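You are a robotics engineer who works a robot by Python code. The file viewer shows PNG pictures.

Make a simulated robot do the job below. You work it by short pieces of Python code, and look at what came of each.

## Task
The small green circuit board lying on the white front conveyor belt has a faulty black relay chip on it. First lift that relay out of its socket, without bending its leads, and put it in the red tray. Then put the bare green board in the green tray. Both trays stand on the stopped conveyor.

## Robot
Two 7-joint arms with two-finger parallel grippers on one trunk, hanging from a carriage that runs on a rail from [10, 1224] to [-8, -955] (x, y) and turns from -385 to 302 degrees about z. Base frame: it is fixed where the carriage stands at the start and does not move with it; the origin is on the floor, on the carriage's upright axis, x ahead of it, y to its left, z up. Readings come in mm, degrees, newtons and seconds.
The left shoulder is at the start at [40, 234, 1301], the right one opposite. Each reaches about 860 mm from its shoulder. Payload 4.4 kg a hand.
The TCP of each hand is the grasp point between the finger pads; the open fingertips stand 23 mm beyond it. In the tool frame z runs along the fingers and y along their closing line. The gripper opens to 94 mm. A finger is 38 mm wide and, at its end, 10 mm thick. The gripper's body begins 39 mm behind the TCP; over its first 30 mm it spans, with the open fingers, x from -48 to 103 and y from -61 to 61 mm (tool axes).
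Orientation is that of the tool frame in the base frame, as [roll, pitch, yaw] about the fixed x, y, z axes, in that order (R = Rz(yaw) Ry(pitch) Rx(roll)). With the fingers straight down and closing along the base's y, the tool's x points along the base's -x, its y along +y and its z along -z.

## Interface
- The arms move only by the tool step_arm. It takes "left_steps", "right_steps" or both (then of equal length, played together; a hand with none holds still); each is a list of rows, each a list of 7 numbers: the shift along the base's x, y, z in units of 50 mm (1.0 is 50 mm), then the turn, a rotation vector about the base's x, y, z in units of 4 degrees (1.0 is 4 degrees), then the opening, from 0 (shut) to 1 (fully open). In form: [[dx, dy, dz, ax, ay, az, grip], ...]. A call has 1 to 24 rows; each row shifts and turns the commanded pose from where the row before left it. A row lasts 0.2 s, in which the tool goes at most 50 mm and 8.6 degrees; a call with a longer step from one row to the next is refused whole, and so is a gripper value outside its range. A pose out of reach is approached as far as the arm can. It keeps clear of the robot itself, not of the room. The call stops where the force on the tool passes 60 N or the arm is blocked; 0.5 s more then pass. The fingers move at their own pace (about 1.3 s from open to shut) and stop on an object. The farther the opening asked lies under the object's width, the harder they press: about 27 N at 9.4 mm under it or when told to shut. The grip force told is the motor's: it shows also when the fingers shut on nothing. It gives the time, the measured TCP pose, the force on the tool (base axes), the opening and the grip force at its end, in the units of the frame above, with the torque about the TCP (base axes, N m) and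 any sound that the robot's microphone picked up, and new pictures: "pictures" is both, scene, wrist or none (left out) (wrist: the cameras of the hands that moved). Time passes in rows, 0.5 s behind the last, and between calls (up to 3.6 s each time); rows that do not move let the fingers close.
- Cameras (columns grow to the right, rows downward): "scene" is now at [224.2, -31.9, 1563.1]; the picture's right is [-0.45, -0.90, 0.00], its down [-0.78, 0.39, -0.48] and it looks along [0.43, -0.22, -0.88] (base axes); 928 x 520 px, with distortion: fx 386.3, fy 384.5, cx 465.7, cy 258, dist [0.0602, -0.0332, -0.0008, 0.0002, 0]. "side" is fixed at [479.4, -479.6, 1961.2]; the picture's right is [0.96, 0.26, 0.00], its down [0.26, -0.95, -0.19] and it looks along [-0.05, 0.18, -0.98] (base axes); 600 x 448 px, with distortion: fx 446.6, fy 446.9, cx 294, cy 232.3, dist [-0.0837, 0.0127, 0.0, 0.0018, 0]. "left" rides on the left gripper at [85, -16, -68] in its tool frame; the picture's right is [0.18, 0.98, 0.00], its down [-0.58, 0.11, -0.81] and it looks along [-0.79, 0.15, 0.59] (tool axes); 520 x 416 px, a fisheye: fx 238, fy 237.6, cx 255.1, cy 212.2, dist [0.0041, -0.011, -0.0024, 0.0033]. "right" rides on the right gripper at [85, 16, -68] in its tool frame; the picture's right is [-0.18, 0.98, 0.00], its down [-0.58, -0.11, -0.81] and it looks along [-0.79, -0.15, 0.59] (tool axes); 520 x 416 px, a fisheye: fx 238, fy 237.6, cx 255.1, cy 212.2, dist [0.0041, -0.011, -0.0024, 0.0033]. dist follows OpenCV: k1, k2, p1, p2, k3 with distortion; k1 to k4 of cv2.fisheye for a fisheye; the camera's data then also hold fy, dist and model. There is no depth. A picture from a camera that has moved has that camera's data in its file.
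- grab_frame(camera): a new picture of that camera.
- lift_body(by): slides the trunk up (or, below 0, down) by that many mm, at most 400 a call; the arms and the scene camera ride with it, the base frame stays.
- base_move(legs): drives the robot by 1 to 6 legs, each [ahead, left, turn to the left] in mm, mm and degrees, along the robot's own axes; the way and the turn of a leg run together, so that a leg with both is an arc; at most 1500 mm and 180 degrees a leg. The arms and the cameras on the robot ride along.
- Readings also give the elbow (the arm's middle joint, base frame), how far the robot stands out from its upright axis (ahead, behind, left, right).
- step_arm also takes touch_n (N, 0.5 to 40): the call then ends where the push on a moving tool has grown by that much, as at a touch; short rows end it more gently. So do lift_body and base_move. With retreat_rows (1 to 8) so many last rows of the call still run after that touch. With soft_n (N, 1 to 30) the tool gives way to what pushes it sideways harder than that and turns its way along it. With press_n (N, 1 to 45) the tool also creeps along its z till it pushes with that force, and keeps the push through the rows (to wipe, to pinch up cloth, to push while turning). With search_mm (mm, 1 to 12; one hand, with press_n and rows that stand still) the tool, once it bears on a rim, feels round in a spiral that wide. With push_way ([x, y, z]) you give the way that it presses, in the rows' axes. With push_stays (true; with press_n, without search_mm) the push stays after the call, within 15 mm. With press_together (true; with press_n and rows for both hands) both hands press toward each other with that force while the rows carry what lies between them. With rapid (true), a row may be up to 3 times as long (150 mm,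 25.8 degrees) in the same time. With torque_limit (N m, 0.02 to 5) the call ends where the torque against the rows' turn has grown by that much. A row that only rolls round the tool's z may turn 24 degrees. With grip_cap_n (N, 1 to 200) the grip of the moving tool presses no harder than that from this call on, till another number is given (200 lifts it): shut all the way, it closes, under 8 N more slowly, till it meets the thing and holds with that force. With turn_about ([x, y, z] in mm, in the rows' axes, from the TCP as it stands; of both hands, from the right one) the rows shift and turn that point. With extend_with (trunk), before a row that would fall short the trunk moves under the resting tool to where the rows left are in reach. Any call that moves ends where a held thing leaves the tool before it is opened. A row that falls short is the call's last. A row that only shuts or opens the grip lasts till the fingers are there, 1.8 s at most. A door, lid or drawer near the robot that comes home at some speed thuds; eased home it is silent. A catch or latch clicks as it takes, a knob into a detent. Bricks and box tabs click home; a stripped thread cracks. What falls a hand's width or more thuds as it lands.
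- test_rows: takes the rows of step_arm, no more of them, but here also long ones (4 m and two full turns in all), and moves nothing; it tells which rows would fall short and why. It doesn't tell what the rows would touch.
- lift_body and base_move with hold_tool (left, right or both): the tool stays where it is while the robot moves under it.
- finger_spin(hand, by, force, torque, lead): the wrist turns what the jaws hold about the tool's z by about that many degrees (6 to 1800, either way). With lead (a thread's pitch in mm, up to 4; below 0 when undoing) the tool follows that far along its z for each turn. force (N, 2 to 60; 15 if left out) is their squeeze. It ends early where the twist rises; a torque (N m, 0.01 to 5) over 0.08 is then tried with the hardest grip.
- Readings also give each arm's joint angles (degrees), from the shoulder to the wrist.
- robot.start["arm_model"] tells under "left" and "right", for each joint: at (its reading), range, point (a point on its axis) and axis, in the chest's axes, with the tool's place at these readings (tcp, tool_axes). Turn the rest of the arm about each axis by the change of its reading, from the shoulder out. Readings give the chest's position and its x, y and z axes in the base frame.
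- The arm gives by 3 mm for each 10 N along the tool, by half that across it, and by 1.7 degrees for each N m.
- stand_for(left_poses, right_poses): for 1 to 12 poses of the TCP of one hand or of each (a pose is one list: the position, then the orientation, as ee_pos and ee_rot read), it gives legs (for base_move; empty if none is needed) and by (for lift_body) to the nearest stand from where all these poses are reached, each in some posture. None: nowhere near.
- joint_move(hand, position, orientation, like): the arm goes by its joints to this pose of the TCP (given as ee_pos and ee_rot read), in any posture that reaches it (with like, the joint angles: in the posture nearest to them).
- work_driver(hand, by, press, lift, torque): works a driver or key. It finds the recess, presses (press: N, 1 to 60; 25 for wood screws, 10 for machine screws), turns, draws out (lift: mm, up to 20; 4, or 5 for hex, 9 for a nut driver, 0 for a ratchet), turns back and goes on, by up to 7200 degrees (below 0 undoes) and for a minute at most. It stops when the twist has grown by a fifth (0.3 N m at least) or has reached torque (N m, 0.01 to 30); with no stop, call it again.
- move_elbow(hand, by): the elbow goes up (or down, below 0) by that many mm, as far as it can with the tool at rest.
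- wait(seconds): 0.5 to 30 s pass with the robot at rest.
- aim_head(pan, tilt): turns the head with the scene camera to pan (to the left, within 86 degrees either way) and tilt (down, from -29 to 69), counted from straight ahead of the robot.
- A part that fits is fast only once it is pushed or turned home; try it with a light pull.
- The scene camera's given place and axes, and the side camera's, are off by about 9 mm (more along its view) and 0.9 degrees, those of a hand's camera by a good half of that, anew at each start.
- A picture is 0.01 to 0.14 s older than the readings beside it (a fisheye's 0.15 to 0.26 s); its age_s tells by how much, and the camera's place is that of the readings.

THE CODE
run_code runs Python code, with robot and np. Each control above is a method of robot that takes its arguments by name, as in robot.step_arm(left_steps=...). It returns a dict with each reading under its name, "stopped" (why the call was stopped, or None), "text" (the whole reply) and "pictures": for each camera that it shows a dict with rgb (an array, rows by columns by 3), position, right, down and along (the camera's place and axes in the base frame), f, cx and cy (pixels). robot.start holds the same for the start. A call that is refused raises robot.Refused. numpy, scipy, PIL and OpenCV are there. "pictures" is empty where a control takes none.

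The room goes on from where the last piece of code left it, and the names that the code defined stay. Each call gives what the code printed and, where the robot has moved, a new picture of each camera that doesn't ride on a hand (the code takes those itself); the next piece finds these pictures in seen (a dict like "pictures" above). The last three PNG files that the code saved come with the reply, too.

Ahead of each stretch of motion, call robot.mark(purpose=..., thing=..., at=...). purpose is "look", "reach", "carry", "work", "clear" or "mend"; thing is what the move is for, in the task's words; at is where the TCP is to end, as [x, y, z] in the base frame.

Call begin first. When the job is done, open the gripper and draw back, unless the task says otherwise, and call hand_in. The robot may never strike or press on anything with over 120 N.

Request:
begin()

```text
The code runs in /workdir/runs/start0.
t: 0.0
left_ee_pos: [445.3, -61.2, 1258.8]
left_ee_rot: [180.0, 0.0, -180.0]
left_wrist_force: [-0.7, -0.2, 0.1]
left_torque: [-0.04, 0.01, -0.01]
left_opening: 93.8
left_grip_force: 0.1
left_joint angles: [85.4, 4.4, -64.8, 96.3, 87.8, -115.2, 90.4]
left_elbow: [414.0, 233.2, 1286.3]
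right_ee_pos: [296.3, -428.9, 1308.0]
right_ee_rot: [-180.0, 0.1, 180.0]
right_wrist_force: [0.1, 0.9, 0.3]
right_torque: [0.01, -0.01, 0.01]
right_opening: 93.9
right_grip_force: 0.1
right_joint angles: [22.9, 120.5, -9.4, 128.5, 121.7, -84.7, 28.3]
right_elbow: [-5.3, -557.2, 1484.4]
trunk travel left (down, up): [-438.0, 332.0]
robot x, y, heading: [-0.7, 1.4, -0.0]
stands out: [499.0, 94.0, 307.0, 643.0]
chest position: [-0.1, 0.4, 1300.9]
chest axes: [[1.0, 0.0, 0.0], [0.0, 1.0, 0.0], [0.0, 0.0, 1.0]]
head pan, tilt: [-26.4, 61.0]
at 0 s; pictures: scene, side
```

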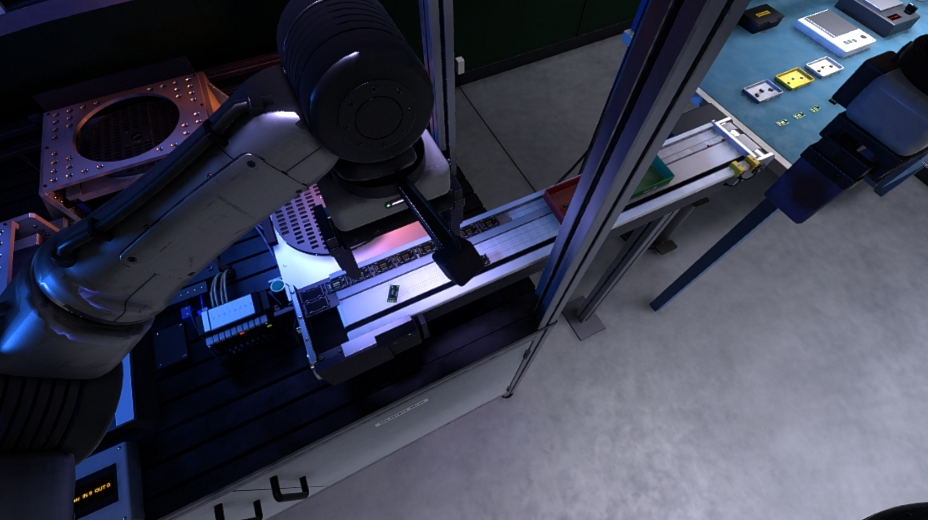

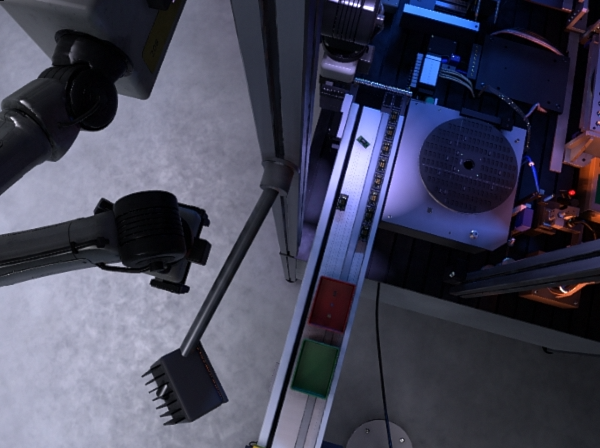

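```python
from PIL import Image
import cv2, json
print(robot.start.keys())
for k,v in robot.start.items():
    if k not in('pictures','text'): print(k,v)
P=robot.start['pictures']
for k,v in P.items(): print(k,{a:b for a,b in v.items() if a!='rgb'})
def save(pic,name,box=None,s=1,g=1.0):
    im=pic['rgb'] if isinstance(pic,dict) else pic
    im=np.asarray(im).astype(np.uint8)
    if box: im=im[box[1]:box[3],box[0]:box[2]]
    if g!=1: im=(255*(im/255.)**g).astype(np.uint8)
    im=cv2.resize(im,None,fx=s,fy=s,interpolation=cv2.INTER_CUBIC)
    Image.fromarray(im).save(name)
L=robot.grab_frame(camera='left'); R=robot.grab_frame(camera='right')
print(L.keys())
save(L['pictures']['left'],'l.png',s=2,g=.7)
save(R['pictures']['right'],'r.png',s=2,g=.7)
save(P['scene'],'s.png',(290,160,690,400),s=3,g=.7)
```

```text
dict_keys(['stopped', 'text', 't', 'left_ee_pos', 'left_ee_rot', 'left_wrist_force', 'left_torque', 'left_opening', 'left_grip_force', 'left_joint angles', 'left_elbow', 'right_ee_pos', 'right_ee_rot', 'right_wrist_force', 'right_torque', 'right_opening', 'right_grip_force', 'right_joint angles', 'right_elbow', 'trunk travel left (down, up)', 'robot x, y, heading', 'stands out', 'chest position', 'chest axes', 'head pan, tilt', 'pictures', 'arm_model'])
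stopped None
t 0.0
left_ee_pos [445.3, -61.2, 1258.8]
left_ee_rot [180.0, 0.0, -180.0]
left_wrist_force [-0.7, -0.2, 0.1]
left_torque [-0.04, 0.01, -0.01]
left_opening 93.8
left_grip_force 0.1
left_joint angles [85.4, 4.4, -64.8, 96.3, 87.8, -115.2, 90.4]
left_elbow [414.0, 233.2, 1286.3]
right_ee_pos [296.3, -428.9, 1308.0]
right_ee_rot [-180.0, 0.1, 180.0]
right_wrist_force [0.1, 0.9, 0.3]
right_torque [0.01, -0.01, 0.01]
right_opening 93.9
right_grip_force 0.1
right_joint angles [22.9, 120.5, -9.4, 128.5, 121.7, -84.7, 28.3]
right_elbow [-5.3, -557.2, 1484.4]
trunk travel left (down, up) [-438.0, 332.0]
robot x, y, heading [-0.7, 1.4, -0.0]
stands out [499.0, 94.0, 307.0, 643.0]
chest position [-0.1, 0.4, 1300.9]
chest axes [[1.0, 0.0, 0.0], [0.0, 1.0, 0.0], [0.0, 0.0, 1.0]]
head pan, tilt [-26.4, 61.0]
arm_model {'left': {'at': [85.37, 4.41, -64.79, 96.3, 87.85, -115.17, 90.39], 'range': [[-66.0, 170.0], [-23.0, 147.0], [-147.0, 147.0], [2.0, 144.0], [-164.0, 164.0], [-115.0, 115.0], [-172.0, 172.0]], 'point': [[40.0, 161.4, 0.0], [40.0, 234.4, 0.0], [151.7, 243.0, -9.0], [415.4, 234.9, -17.0], [446.0, 140.0, 26.2], [444.7, -60.4, 120.3], [444.7, -60.4, 65.3]], 'axis': [[0.0, -1.0, 0.0], [0.0807, 0.0, 0.9967], [-0.9938, -0.0769, 0.0805], [-0.0404, -0.4247, -0.9044], [0.006, 0.9051, -0.4253], [-1.0, 0.0067, 0.0], [0.0, 0.0, 1.0]], 'slides': [False, False, False, False, False, False, False], 'tcp': [444.7, -60.4, -41.7], 'tool_axes': [[-1.0, -0.0002, 0.0], [-0.0002, 1.0, 0.0], [0.0, 0.0, -1.0]]}, 'right': {'at': [22.86, 120.48, -9.42, 128.52, 121.72, -84.67, 28.27], 'range': [[-66.0, 170.0], [-23.0, 147.0], [-147.0, 147.0], [2.0, 144.0], [-164.0, 164.0], [-115.0, 115.0], [-172.0, 172.0]], 'point': [[40.0, -161.4, 0.0], [40.0, -234.3, 0.0], [17.9, -331.2, 52.5], [-3.7,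 -559.7, 183.0], [101.6, -533.3, 189.7], [295.7, -428.8, 169.1], [295.7, -428.8, 114.1]], 'axis': [[0.0, -1.0, 0.0], [-0.9215, 0.0, -0.3885], [-0.197, -0.8618, 0.4674], [-0.1794, 0.5004, 0.847], [0.8768, 0.4718, -0.093], [0.4738, -0.8806, -0.0001], [-0.0001, 0.0001, -1.0]], 'slides': [False, False, False, False, False, False, False], 'tcp': [295.7, -428.8, 7.1], 'tool_axes': [[-1.0, -0.0002, 0.0001], [-0.0002, 1.0, 0.0001], [-0.0001, 0.0001, -1.0]]}}
scene {'position': array([ 224.2,  -31.9, 1563.1]), 'right': array([-0.445 , -0.8955,  0.    ]), 'down': array([-0.7836,  0.3894, -0.4841]), 'along': array([ 0.4336, -0.2155, -0.875 ]), 'f': 386.3, 'cx': 465.7, 'cy': 258.0, 'fy': 384.5, 'dist': array([ 0.0602, -0.0332, -0.0008,  0.0002,  0.    ]), 'model': 'radial', 'age_s': 0.03}
right {'position': array([ 210. , -412.6, 1376.5]), 'right': array([0.1843, 0.9828, 0.0017]), 'down': array([ 0.5812, -0.1104,  0.8062]), 'along': array([ 0.7926, -0.1477, -0.5916]), 'f': 238.0, 'cx': 255.1, 'cy': 212.2, 'fy': 237.6, 'dist': array([ 0.0041, -0.011 , -0.0024,  0.0033]), 'model': 'fisheye', 'age_s': 0.246}
left {'position': array([ 360.4,  -76.6, 1329.3]), 'right': array([-0.1842,  0.9829,  0.001 ]), 'down': array([0.5811, 0.1081, 0.8066]), 'along': array([ 0.7927,  0.1492, -0.5911]), 'f': 238.0, 'cx': 255.1, 'cy': 212.2, 'fy': 237.6, 'dist': array([ 0.0041, -0.011 , -0.0024,  0.0033]), 'model': 'fisheye', 'age_s': 0.221}
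side {'position': array([ 479.4, -479.6, 1961.2]), 'right': array([0.9646, 0.2637, 0.    ]), 'down': array([ 0.2588, -0.9468, -0.1915]), 'along': array([-0.0505,  0.1847, -0.9815]), 'f': 446.6, 'cx': 294.0, 'cy': 232.3, 'fy': 446.9, 'dist': array([-0.0837,  0.0127,  0.    ,  0.0018,  0.    ]), 'model': 'radial', 'age_s': 0.062}
dict_keys(['stopped', 'text', 'taken', 'pictures'])
at 0 s; pictures: l.png, r.png, s.png
```

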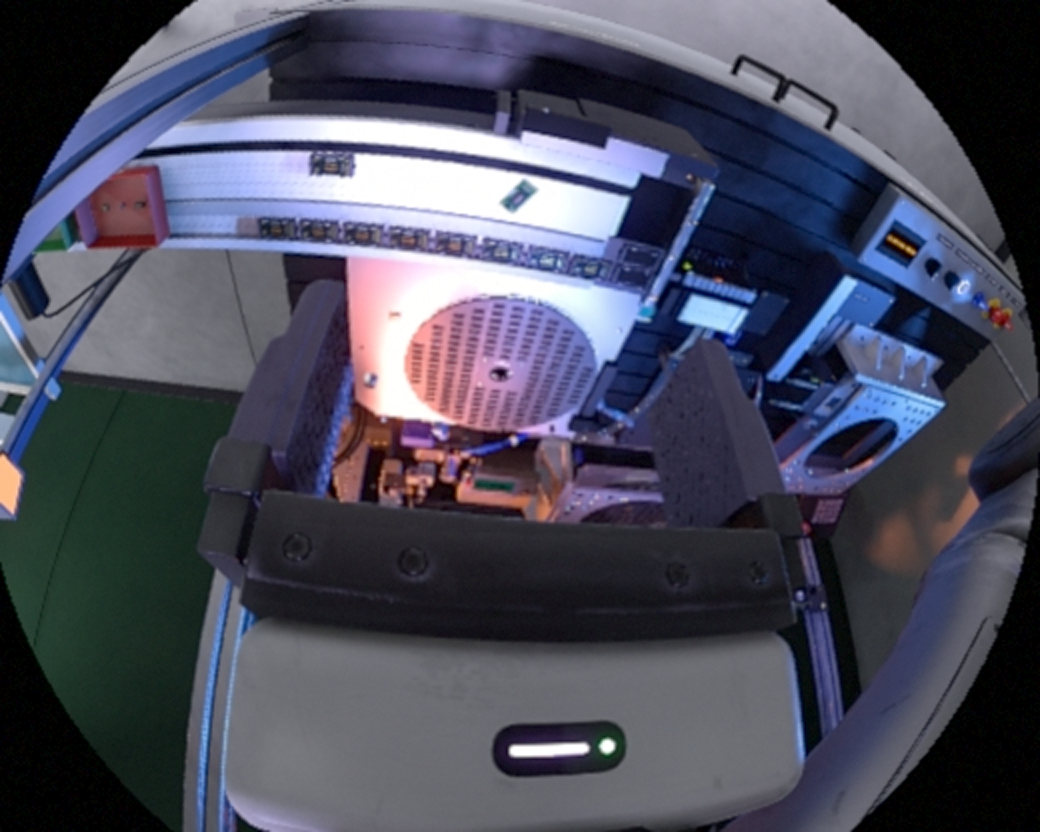

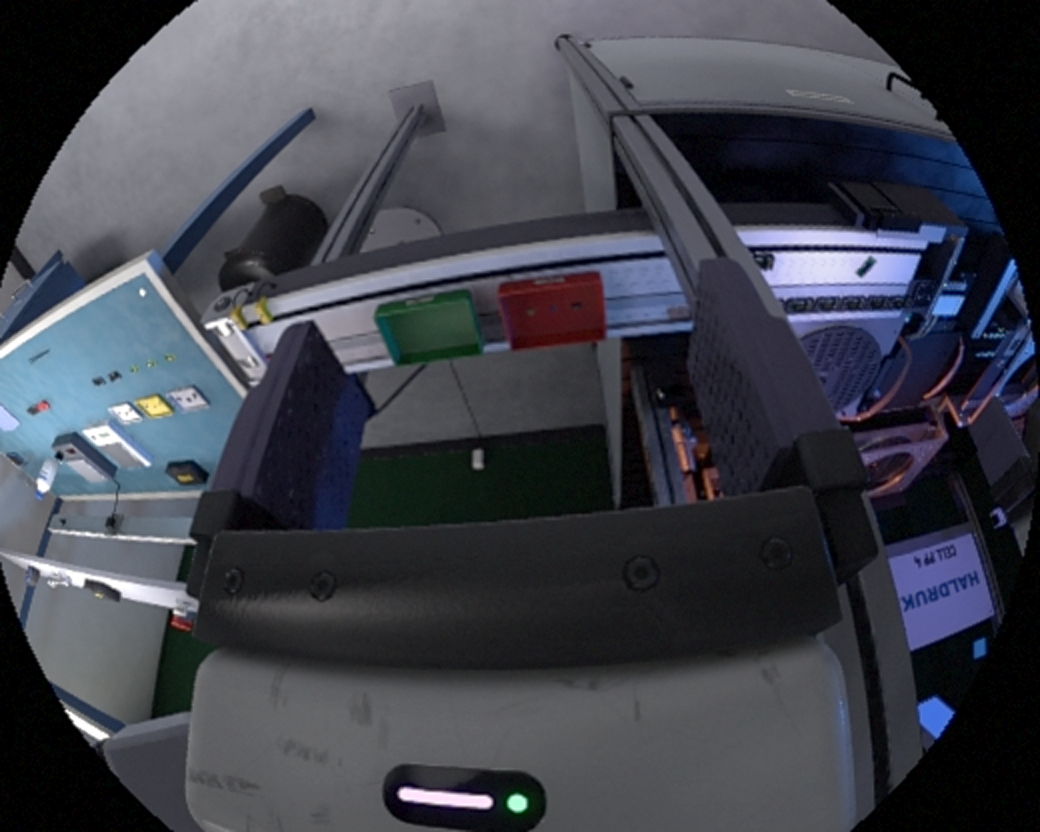

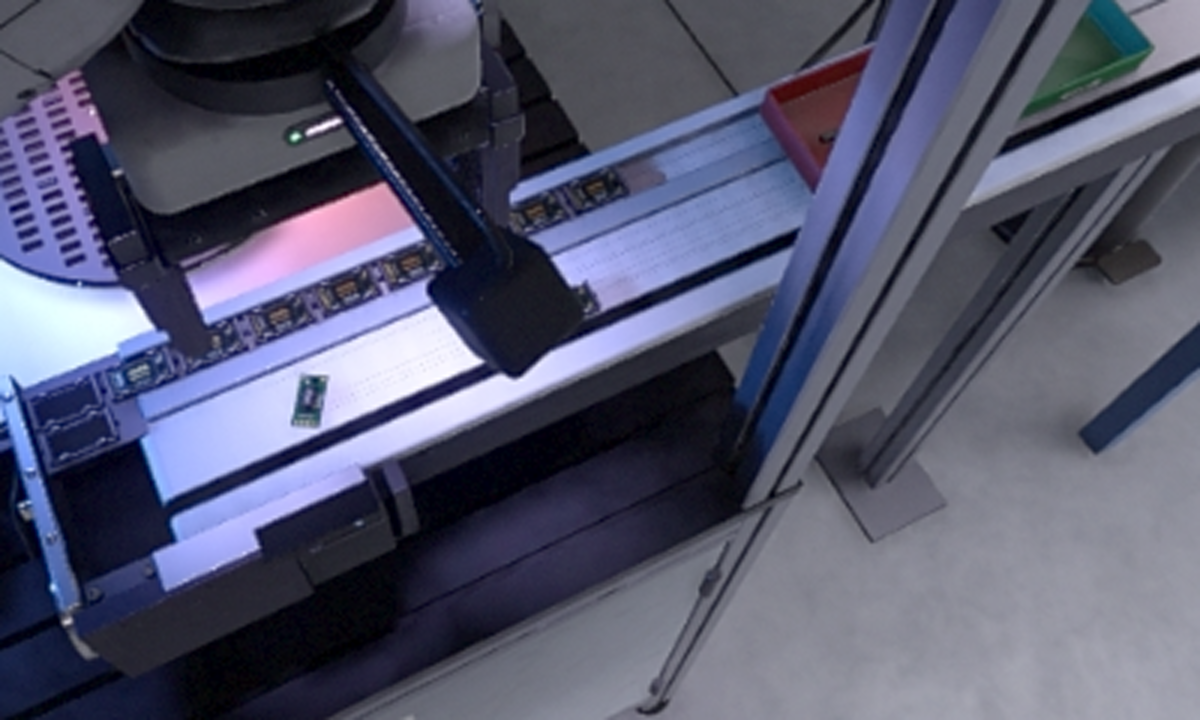

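```python
def ray(pic,uv):
    K=np.array([[pic['f'],0,pic['cx']],[0,pic['fy'],pic['cy']],[0,0,1.]])
    p=np.array(uv,float).reshape(-1,1,2)
    if pic['model']=='fisheye': n=cv2.fisheye.undistortPoints(p,K,np.array(pic['dist'],float))
    else: n=cv2.undistortPointsIter(p,K,np.array(pic['dist'],float),None,None,(3,100,1e-9))
    n=n.reshape(2)
    d=n[0]*np.array(pic['right'])+n[1]*np.array(pic['down'])+np.array(pic['along'])
    return np.array(pic['position'],float),d/np.linalg.norm(d)
def proj(pic,X):
    X=np.atleast_2d(np.array(X,float))-pic['position']
    c=np.stack([X@pic['right'],X@pic['down'],X@pic['along']],1)
    K=np.array([[pic['f'],0,pic['cx']],[0,pic['fy'],pic['cy']],[0,0,1.]])
    if pic['model']=='fisheye':
        r=np.hypot(c[:,0],c[:,1]); th=np.arctan2(r,c[:,2]); k=pic['dist']
        td=th*(1+k[0]*th**2+k[1]*th**4+k[2]*th**6+k[3]*th**8)
        return np.stack([K[0,0]*td*c[:,0]/r+K[0,2],K[1,1]*td*c[:,1]/r+K[1,2]],1)
    return cv2.projectPoints(c.reshape(-1,1,3),np.zeros(3),np.zeros(3),K,np.array(pic['dist'],float))[0].reshape(-1,2)
def tri(*obs):
    A=np.zeros((3,3));b=np.zeros(3);rs=[ray(p,uv) for p,uv in obs]
    for o,d in rs:
        M=np.eye(3)-np.outer(d,d);A+=M;b+=M@o
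    X=np.linalg.solve(A,b)
    return X.round(1),[round(float(np.linalg.norm(np.cross(X-o,d))),1) for o,d in rs]
def onz(pic,uv,z):
    o,d=ray(pic,uv);return (o+d*(z-o[2])/d[2]).round(1)
def avg(cam,n=8):
    ps=[robot.grab_frame(camera=cam)['pictures'][cam] for i in range(n)]
    p=dict(ps[-1]);p['rgb']=np.mean([q['rgb'].astype(float) for q in ps],0);return p
S0=avg('scene');D0=avg('side');L0=avg('left');R0=avg('right')
save(S0,'s.png',s=2,g=.6);save(D0,'d.png',s=3,g=.6)
def crop(p,c,h,s,g=1):
    im=p['rgb'][c[1]-h:c[1]+h,c[0]-h:c[0]+h]
    im=(255*(np.clip(im,0,255)/255.)**g).astype(np.uint8)
    return cv2.resize(im,None,fx=s,fy=s,interpolation=cv2.INTER_CUBIC)
Image.fromarray(np.vstack([np.hstack([crop(S0,(393,294),20,14),crop(D0,(363,142),20,14)]),np.hstack([crop(L0,(260,97),20,14),crop(R0,(433,133),20,14)])])).save('z.png')
print(tri((S0,(393,293.5)),(D0,(363,142)),(L0,(259.5,97)),(R0,(433,132.5))))
```

```text
(array([525.5, -37. , 963. ]), [10.1, 3.3, 8.2, 2.8])
at 0 s; pictures: s.png, d.png, z.png
```

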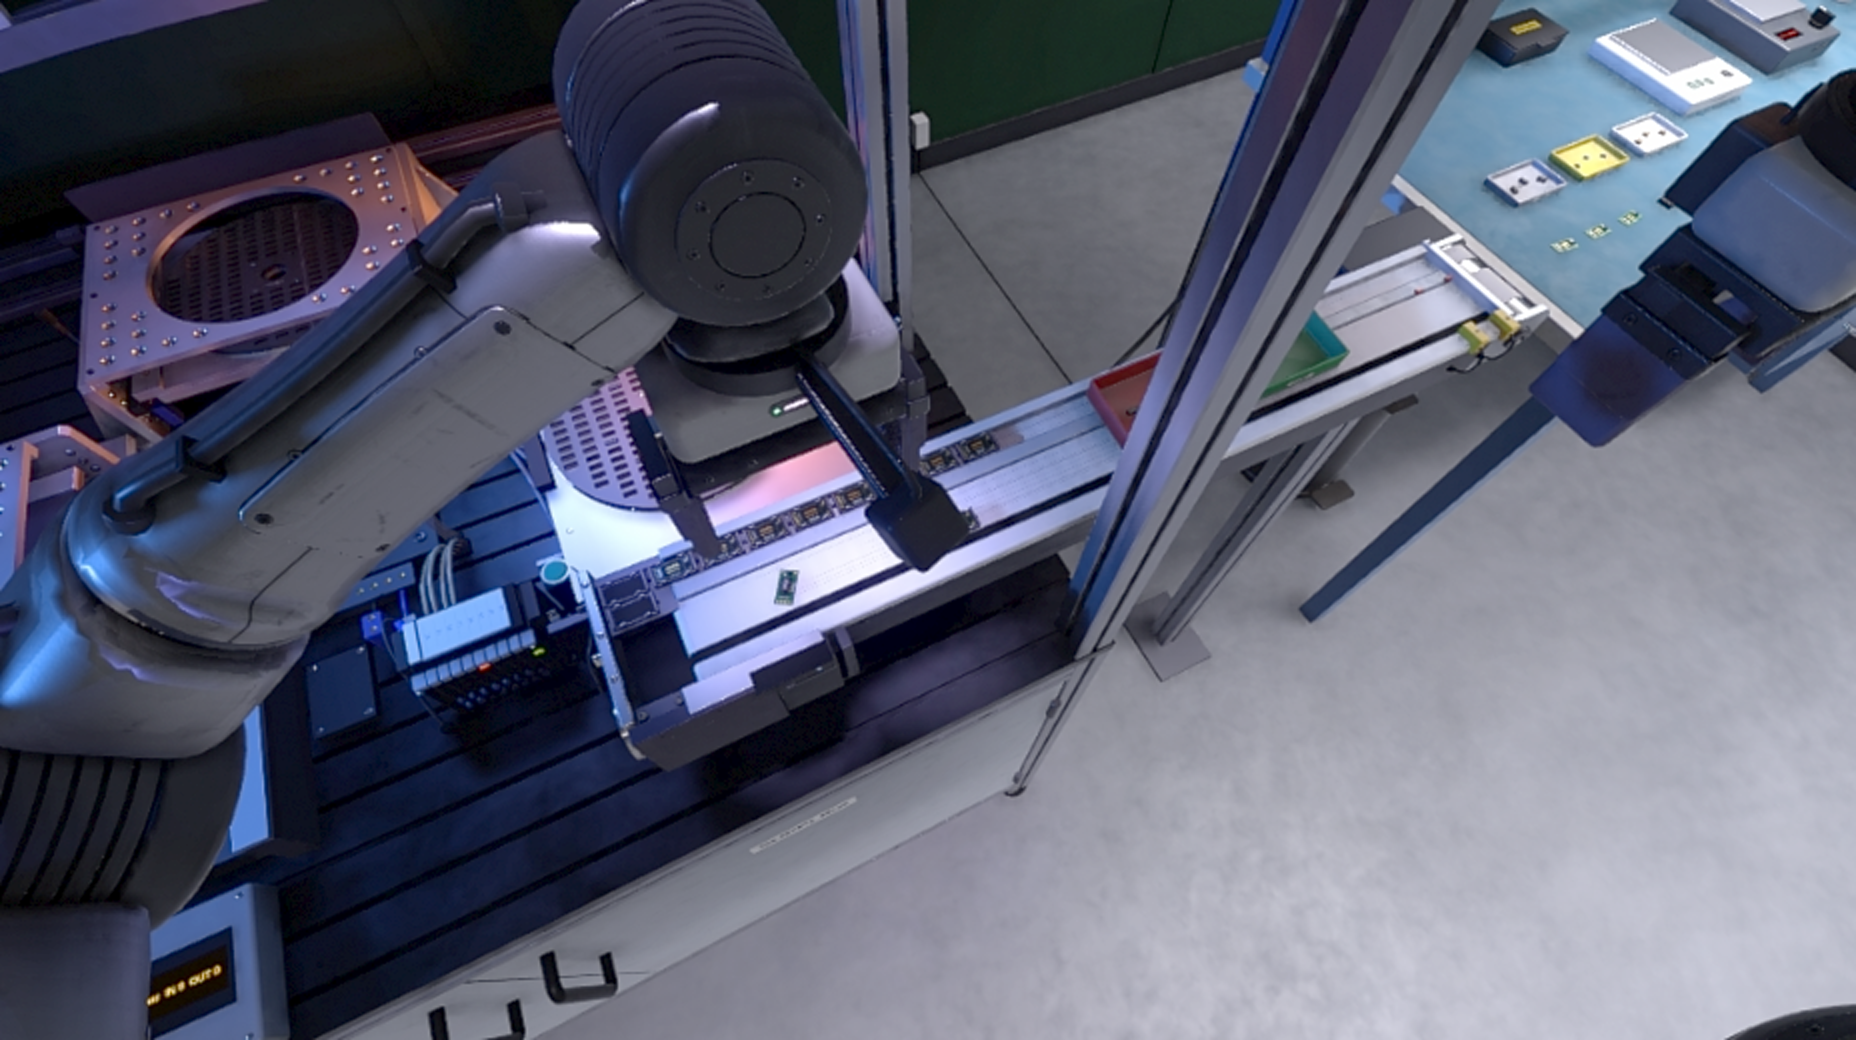

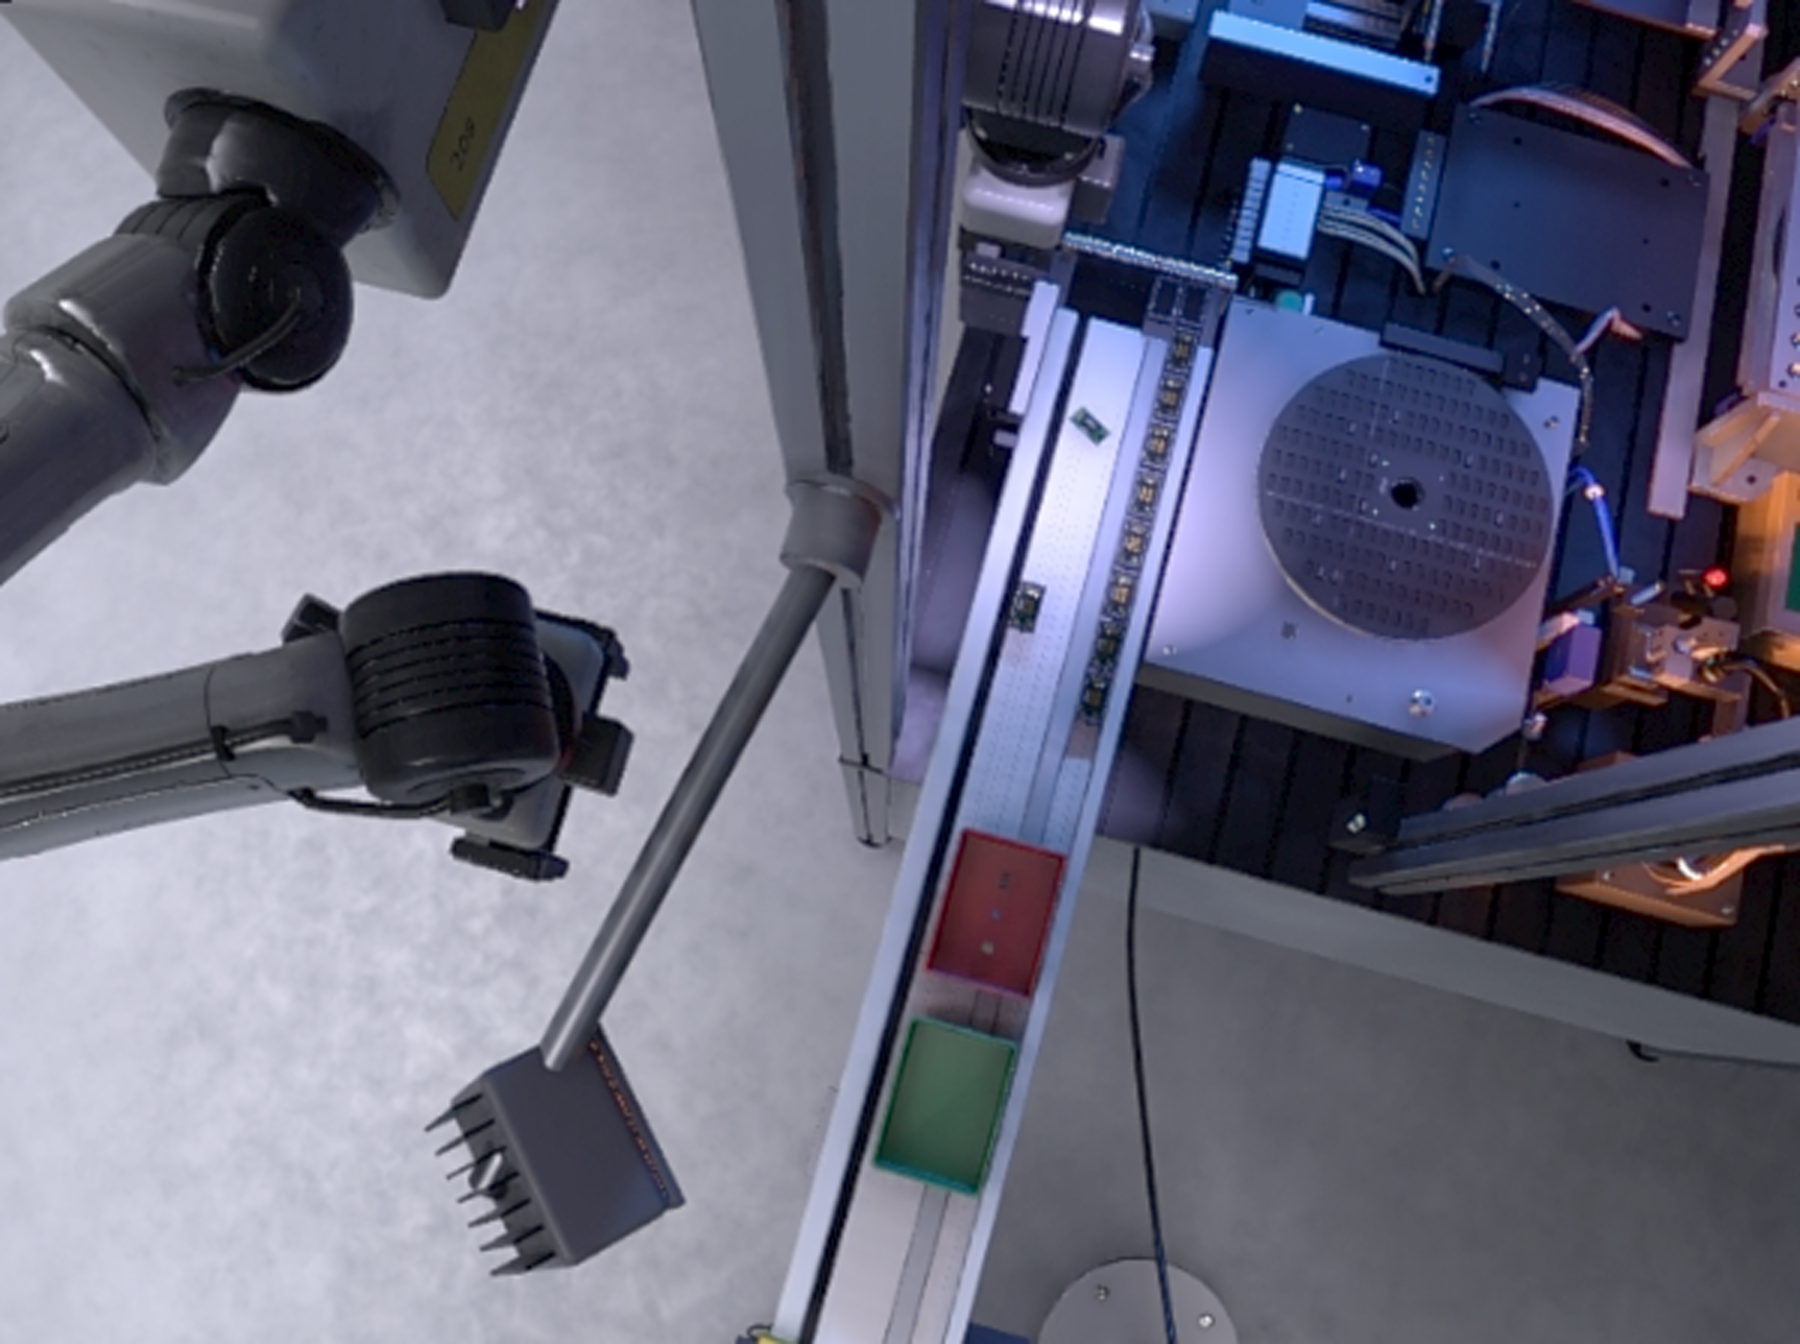

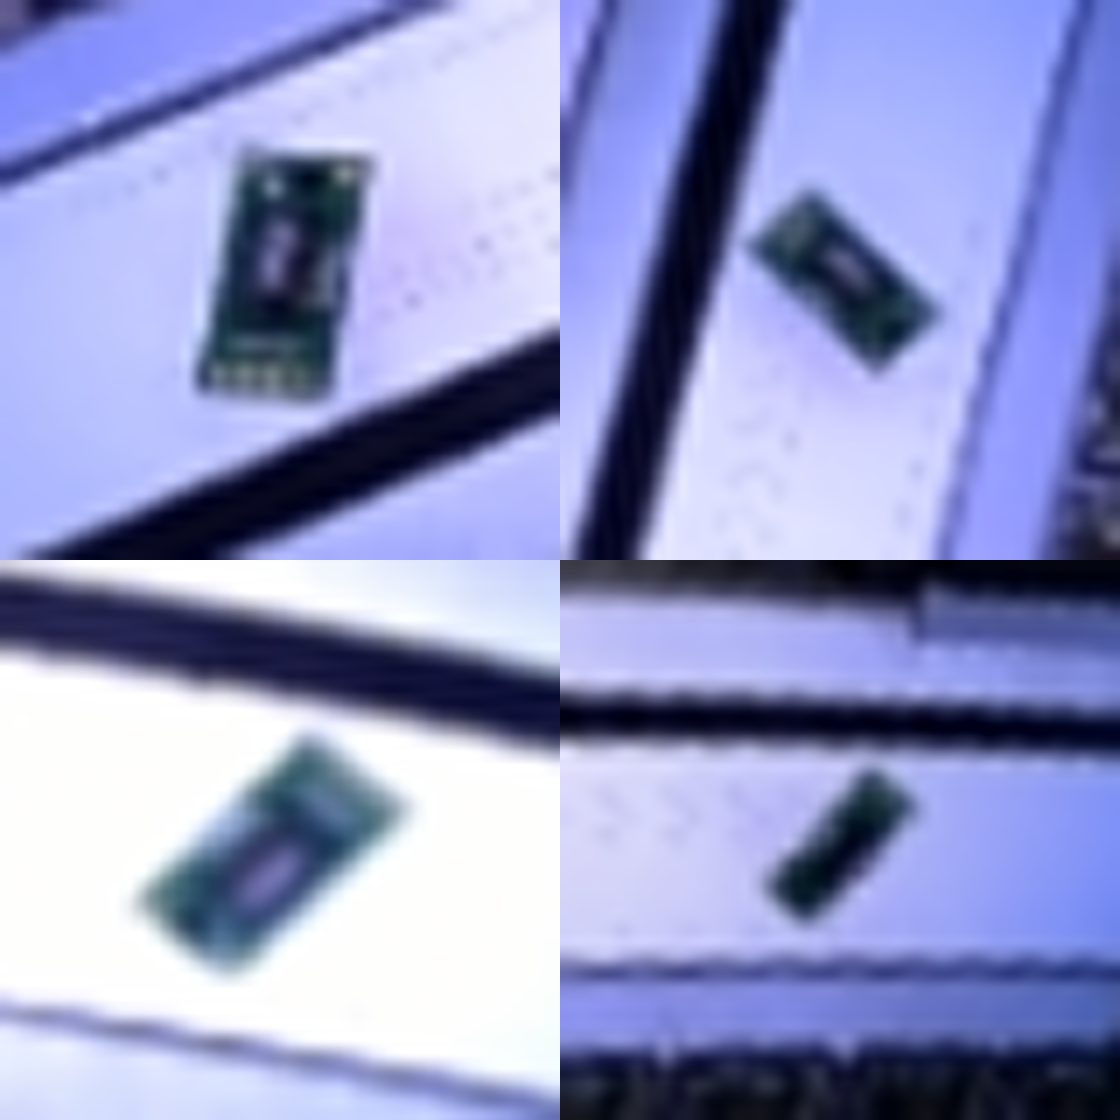

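```python
def grid(pic,name,box,s,g=.7,step=20):
    im=np.clip(pic['rgb'],0,255)[box[1]:box[3],box[0]:box[2]]
    im=(255*(im/255.)**g).astype(np.uint8)
    im=cv2.resize(im,None,fx=s,fy=s,interpolation=cv2.INTER_CUBIC).copy()
    for u in range((box[0]//step+1)*step,box[2],step):
        x=int((u-box[0]+.5)*s);cv2.line(im,(x,0),(x,8),(255,255,0),1);cv2.putText(im,str(u),(x-12,22),0,.4,(255,255,0),1)
    for v in range((box[1]//step+1)*step,box[3],step):
        y=int((v-box[1]+.5)*s);cv2.line(im,(0,y),(8,y),(255,255,0),1);cv2.putText(im,str(v),(10,y+4),0,.4,(255,255,0),1)
    Image.fromarray(im).save(name);return im
grid(L0,'l.png',(0,0,380,240),4)
grid(R0,'r.png',(100,0,500,240),4)
grid(S0,'s.png',(480,60,800,420),4)
```

```text
at 0 s; pictures: l.png, r.png, s.png
```

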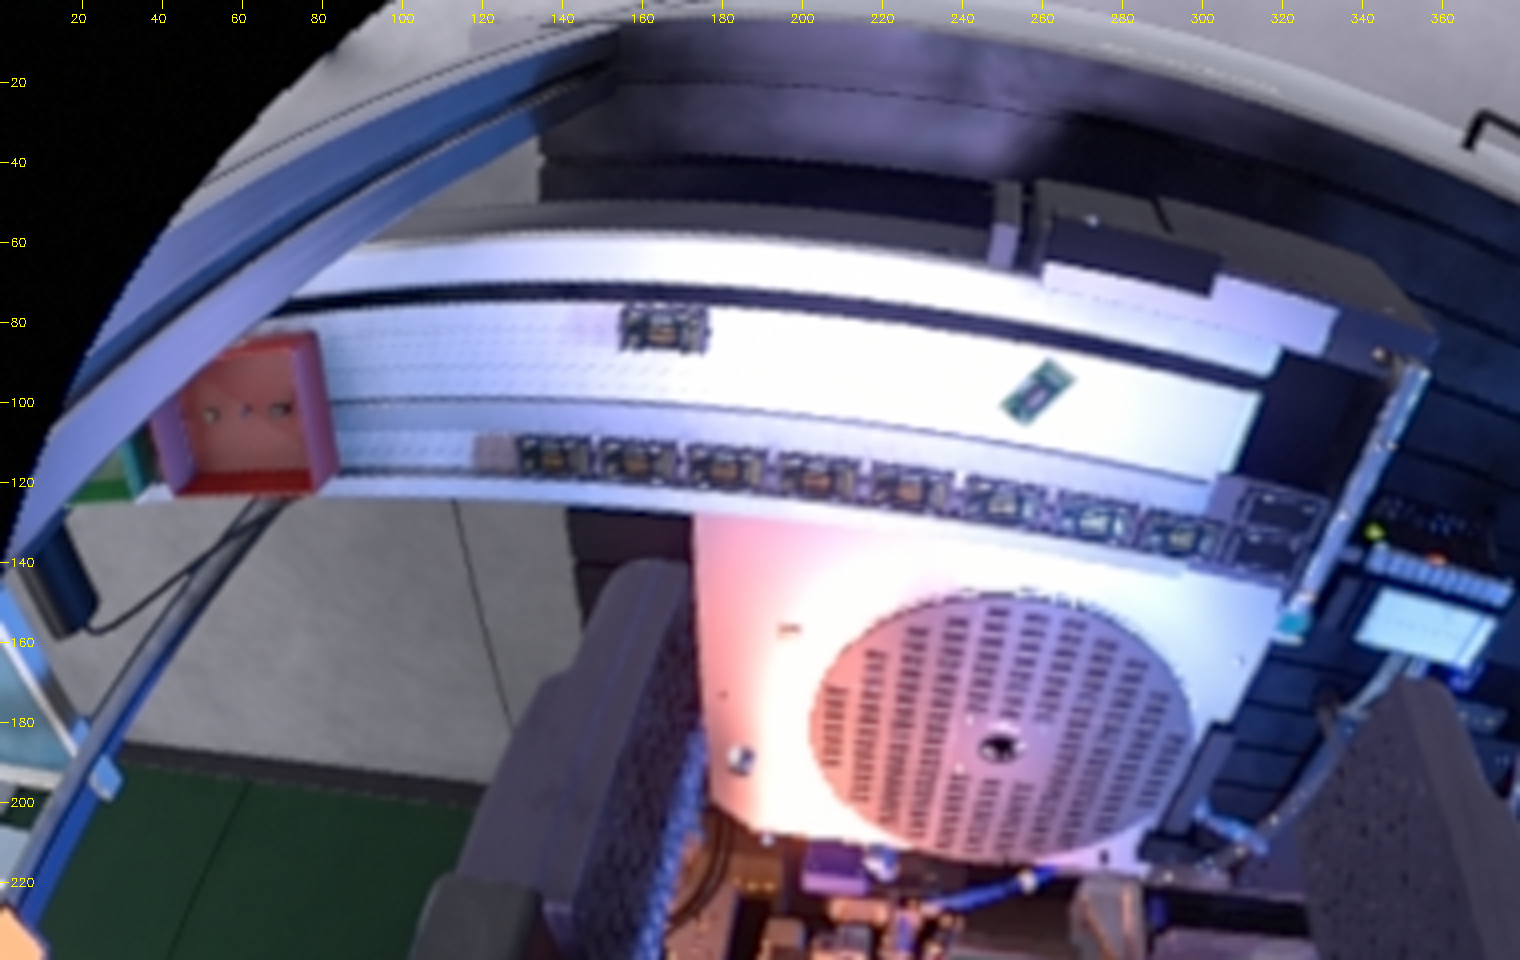

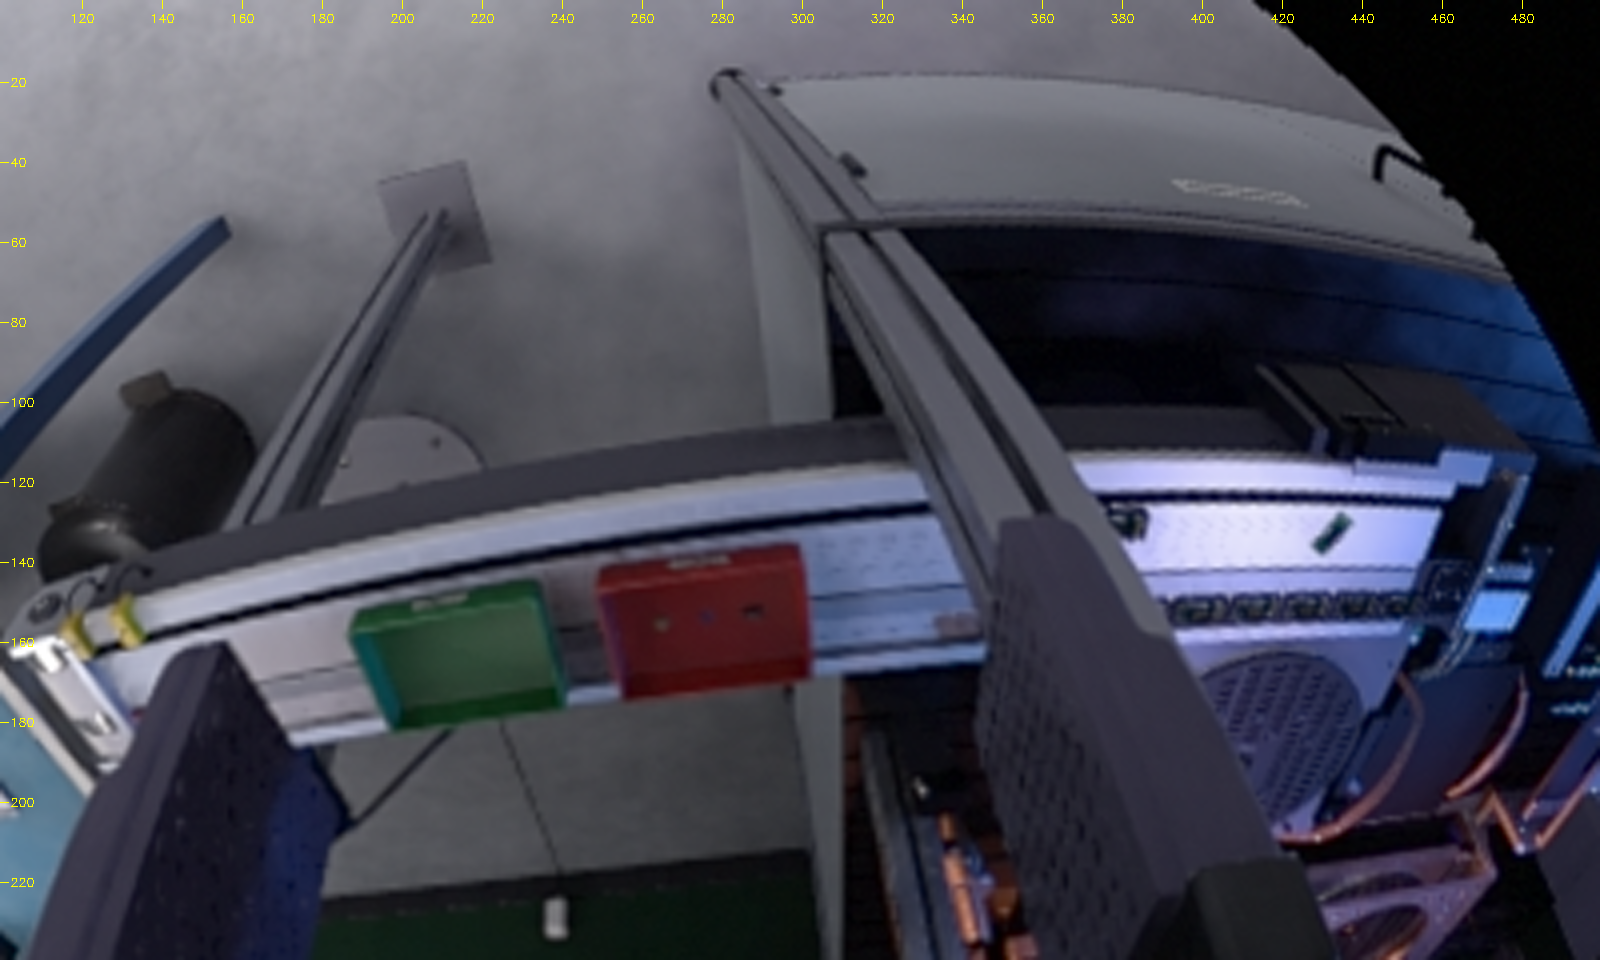

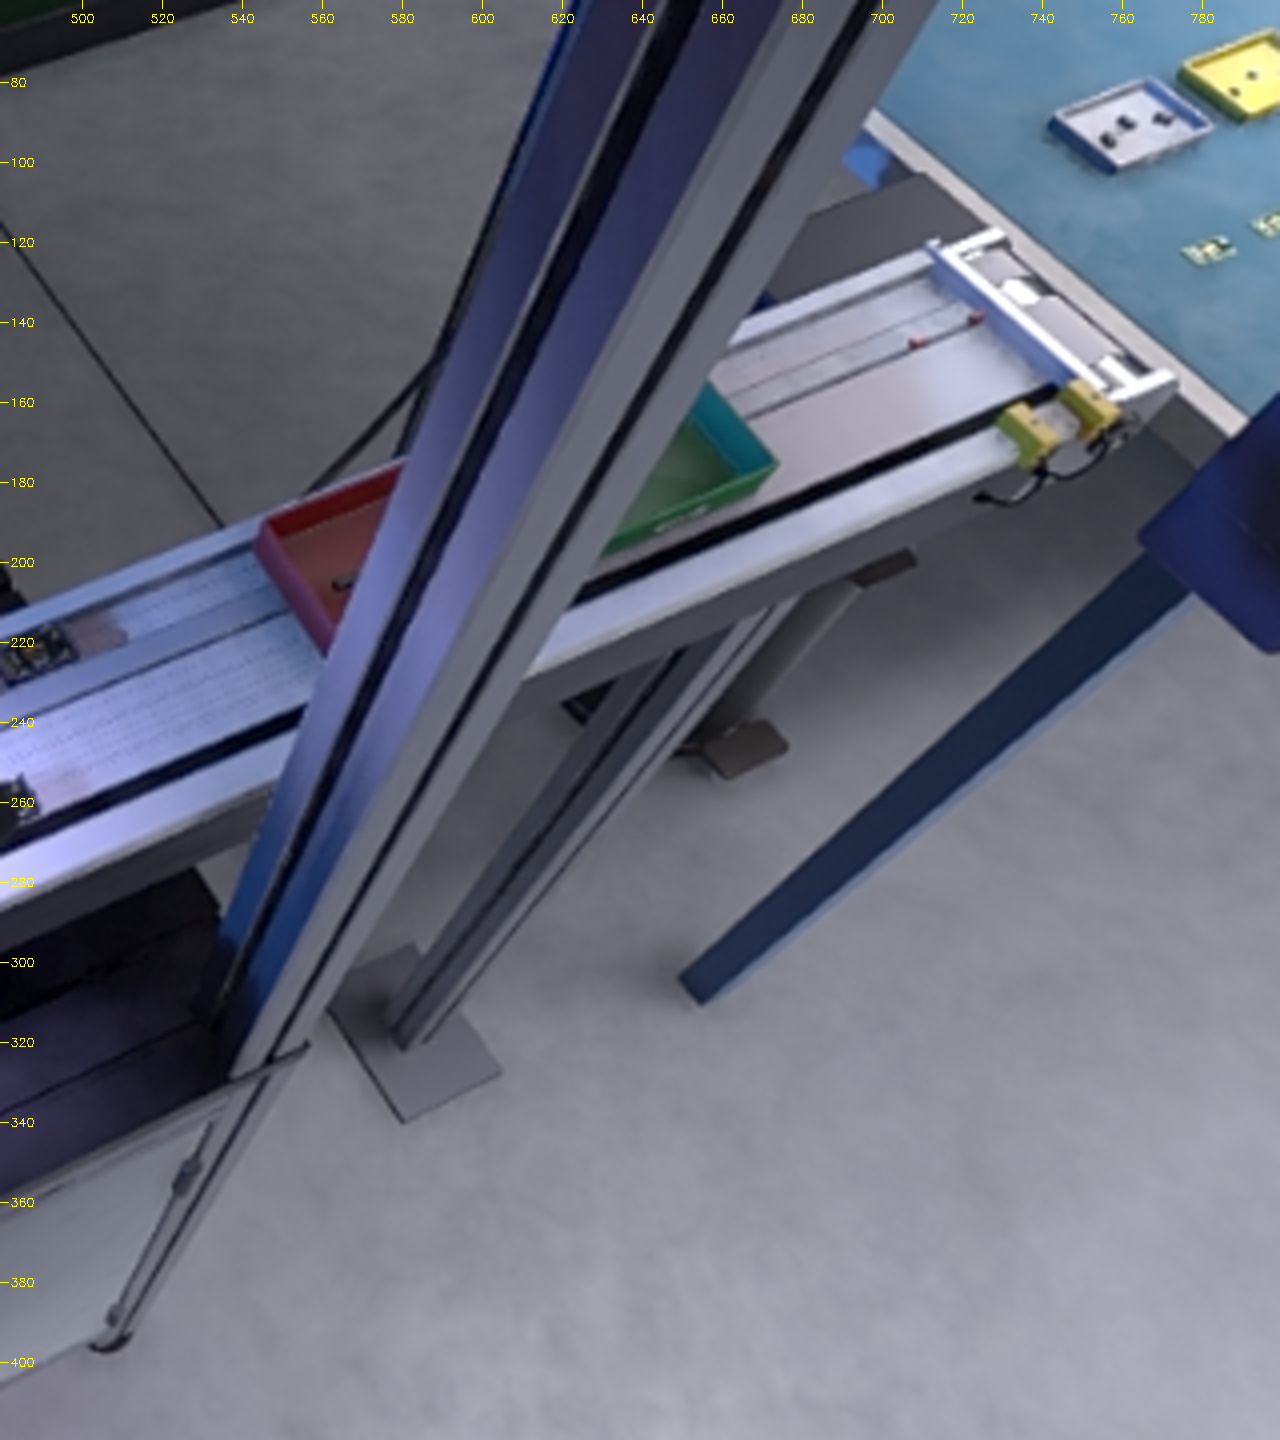

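```python
from scipy.optimize import least_squares
from scipy.spatial.transform import Rotation as Rot
cams={'S':S0,'D':D0,'L':L0,'R':R0}
F={'board':{'S':(392.9,293.1),'D':(362.9,141.6),'L':(259.0,97.6),'R':(432.5,132.9)},
'r1':{'L':(69.5,101.75),'R':(287.75,152.25),'D':(334.5,292.8)},
'r3':{'L':(52.25,103),'R':(264.75,155.5),'D':(328.5,315.2)},
'redFL':{'S':(544.25,189.25),'D':(355.2,283.8),'L':(78.5,122.3)},
'greenNR':{'S':(674,175),'D':(290.8,387.8),'R':(186.75,157.5)},
'hole':{'L':(249.5,186.25),'D':(468.2,163.8)},
'fp1':{'S':(580.25,340),'R':(216,39.5)},'fp2':{'S':(605,327.5),'R':(194,45.25)},
'tcorner':{'S':(557,320.75),'R':(304.5,56.5),'D':(278.8,252.8)},
'ob':{'L':(165.5,81.75),'D':(341.2,201.8)},
'sock':{'S':(460,65),'R':(238.5,229)},
'beltN':{'S':(344.5,328),'D':(362.5,105.8),'L':(314.2,98),'R':(460,127)},
'lastb':{'S':(489,222),'D':(364.2,233),'L':(137.7,113.5)},
'teal':{'S':(276.5,285),'D':(429.3,99.5),'L':(322.5,155)},
'greenFR':{'D':(325.3,398),'R':(197,182)},
'redFR':{'D':(343.5,332),'R':(254.7,174.5)},
}
def adj(p,d):
    q=dict(p);Rm=Rot.from_rotvec(np.radians(d[3:])).as_matrix()
    q['position']=p['position']+d[:3]
    for k in('right','down','along'):q[k]=Rm@p[k]
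    return q
names=list(F);ck=list(cams)
x0=np.concatenate([np.zeros(24)]+[tri(*[(cams[c],uv) for c,uv in F[n].items()])[0] for n in names])
def res(x):
    r=[];C={c:adj(cams[c],x[6*i:6*i+6]) for i,c in enumerate(ck)}
    for i,c in enumerate(ck):
        s=1 if c in'SD' else .55
        r+=list(x[6*i:6*i+3]/(5.5*s))+list(x[6*i+3:6*i+6]/(.55*s))
    for j,n in enumerate(names):
        X=x[24+3*j:27+3*j]
        for c,uv in F[n].items(): r+=list((proj(C[c],X)[0]-uv)/.5)
        if n[:2]=='fp': r.append((X[2]-6)/4)
    return np.array(r)
sol=least_squares(res,x0,loss='soft_l1');x=sol.x
print(sol.cost,x[:24].reshape(4,6).round(2))
for j,n in enumerate(names):print(n,x[24+3*j:27+3*j].round(1))
C0={c:adj(cams[c],x[6*i:6*i+6]) for i,c in enumerate(ck)}
zb=x[26]
for c,o,pts in(('S',(373,274),[(240,150),(376,156),(330,403),(195,390)]),('D',(343,122),[(252,187),(383,316),(320,376),(187,245)]),('L',(240,77),[(310,173),(412,246),(232,417),(137,343)])):
    Q=np.array([onz(C0[c],(o[0]+p[0]/14-.5,o[1]+p[1]/14-.5),zb) for p in pts]);E=np.roll(Q,-1,0)-Q
    print(c,np.linalg.norm(E,axis=1).round(1),np.degrees(np.arctan2(E[:,1],E[:,0])).round(1))
```

```text
14.330736632513362 [[  6.29   5.73   5.67  -0.28  -0.17  -0.27]
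 [ -0.21   0.35  -0.67  -0.14   0.1   -0.31]
 [-10.05  -2.06   2.26  -0.03   0.02   0.3 ]
 [  2.07   0.4   -4.25  -0.    -0.03  -0.12]]
board [528.  -37.8 960.1]
r1 [ 548.9 -403.1  969.6]
r3 [ 548.3 -453.7  969.8]
redFL [ 585.8 -374.4  990.8]
greenNR [ 507.8 -621.3  981.9]
hole [797.6  -6.6 916.8]
fp1 [ 451.  -670.3    6.1]
fp2 [ 450.1 -795.4    5.3]
tcorner [ 394.4 -326.   794.5]
ob [ 514.6 -196.2  964.1]
sock [2090.6 -929.6  150.9]
beltN [506.7  54.3 958.6]
lastb [ 582.2 -254.   963.7]
teal [673.3 149.9 896.4]
greenFR [ 582.8 -622.6  986.9]
redFR [ 586.5 -481.6  987.1]
S [16.9 33.2 16.4 32.2] [-119.5  148.6   57.2  -30.6]
D [31.9 15.6 32.3 15.7] [ -32.4 -120.5  147.8   58. ]
L [15.7 32.2 15.6 31.1] [  62.6  -30.4 -121.7  149.6]
at 0 s; pictures: none, as the robot has not moved
```

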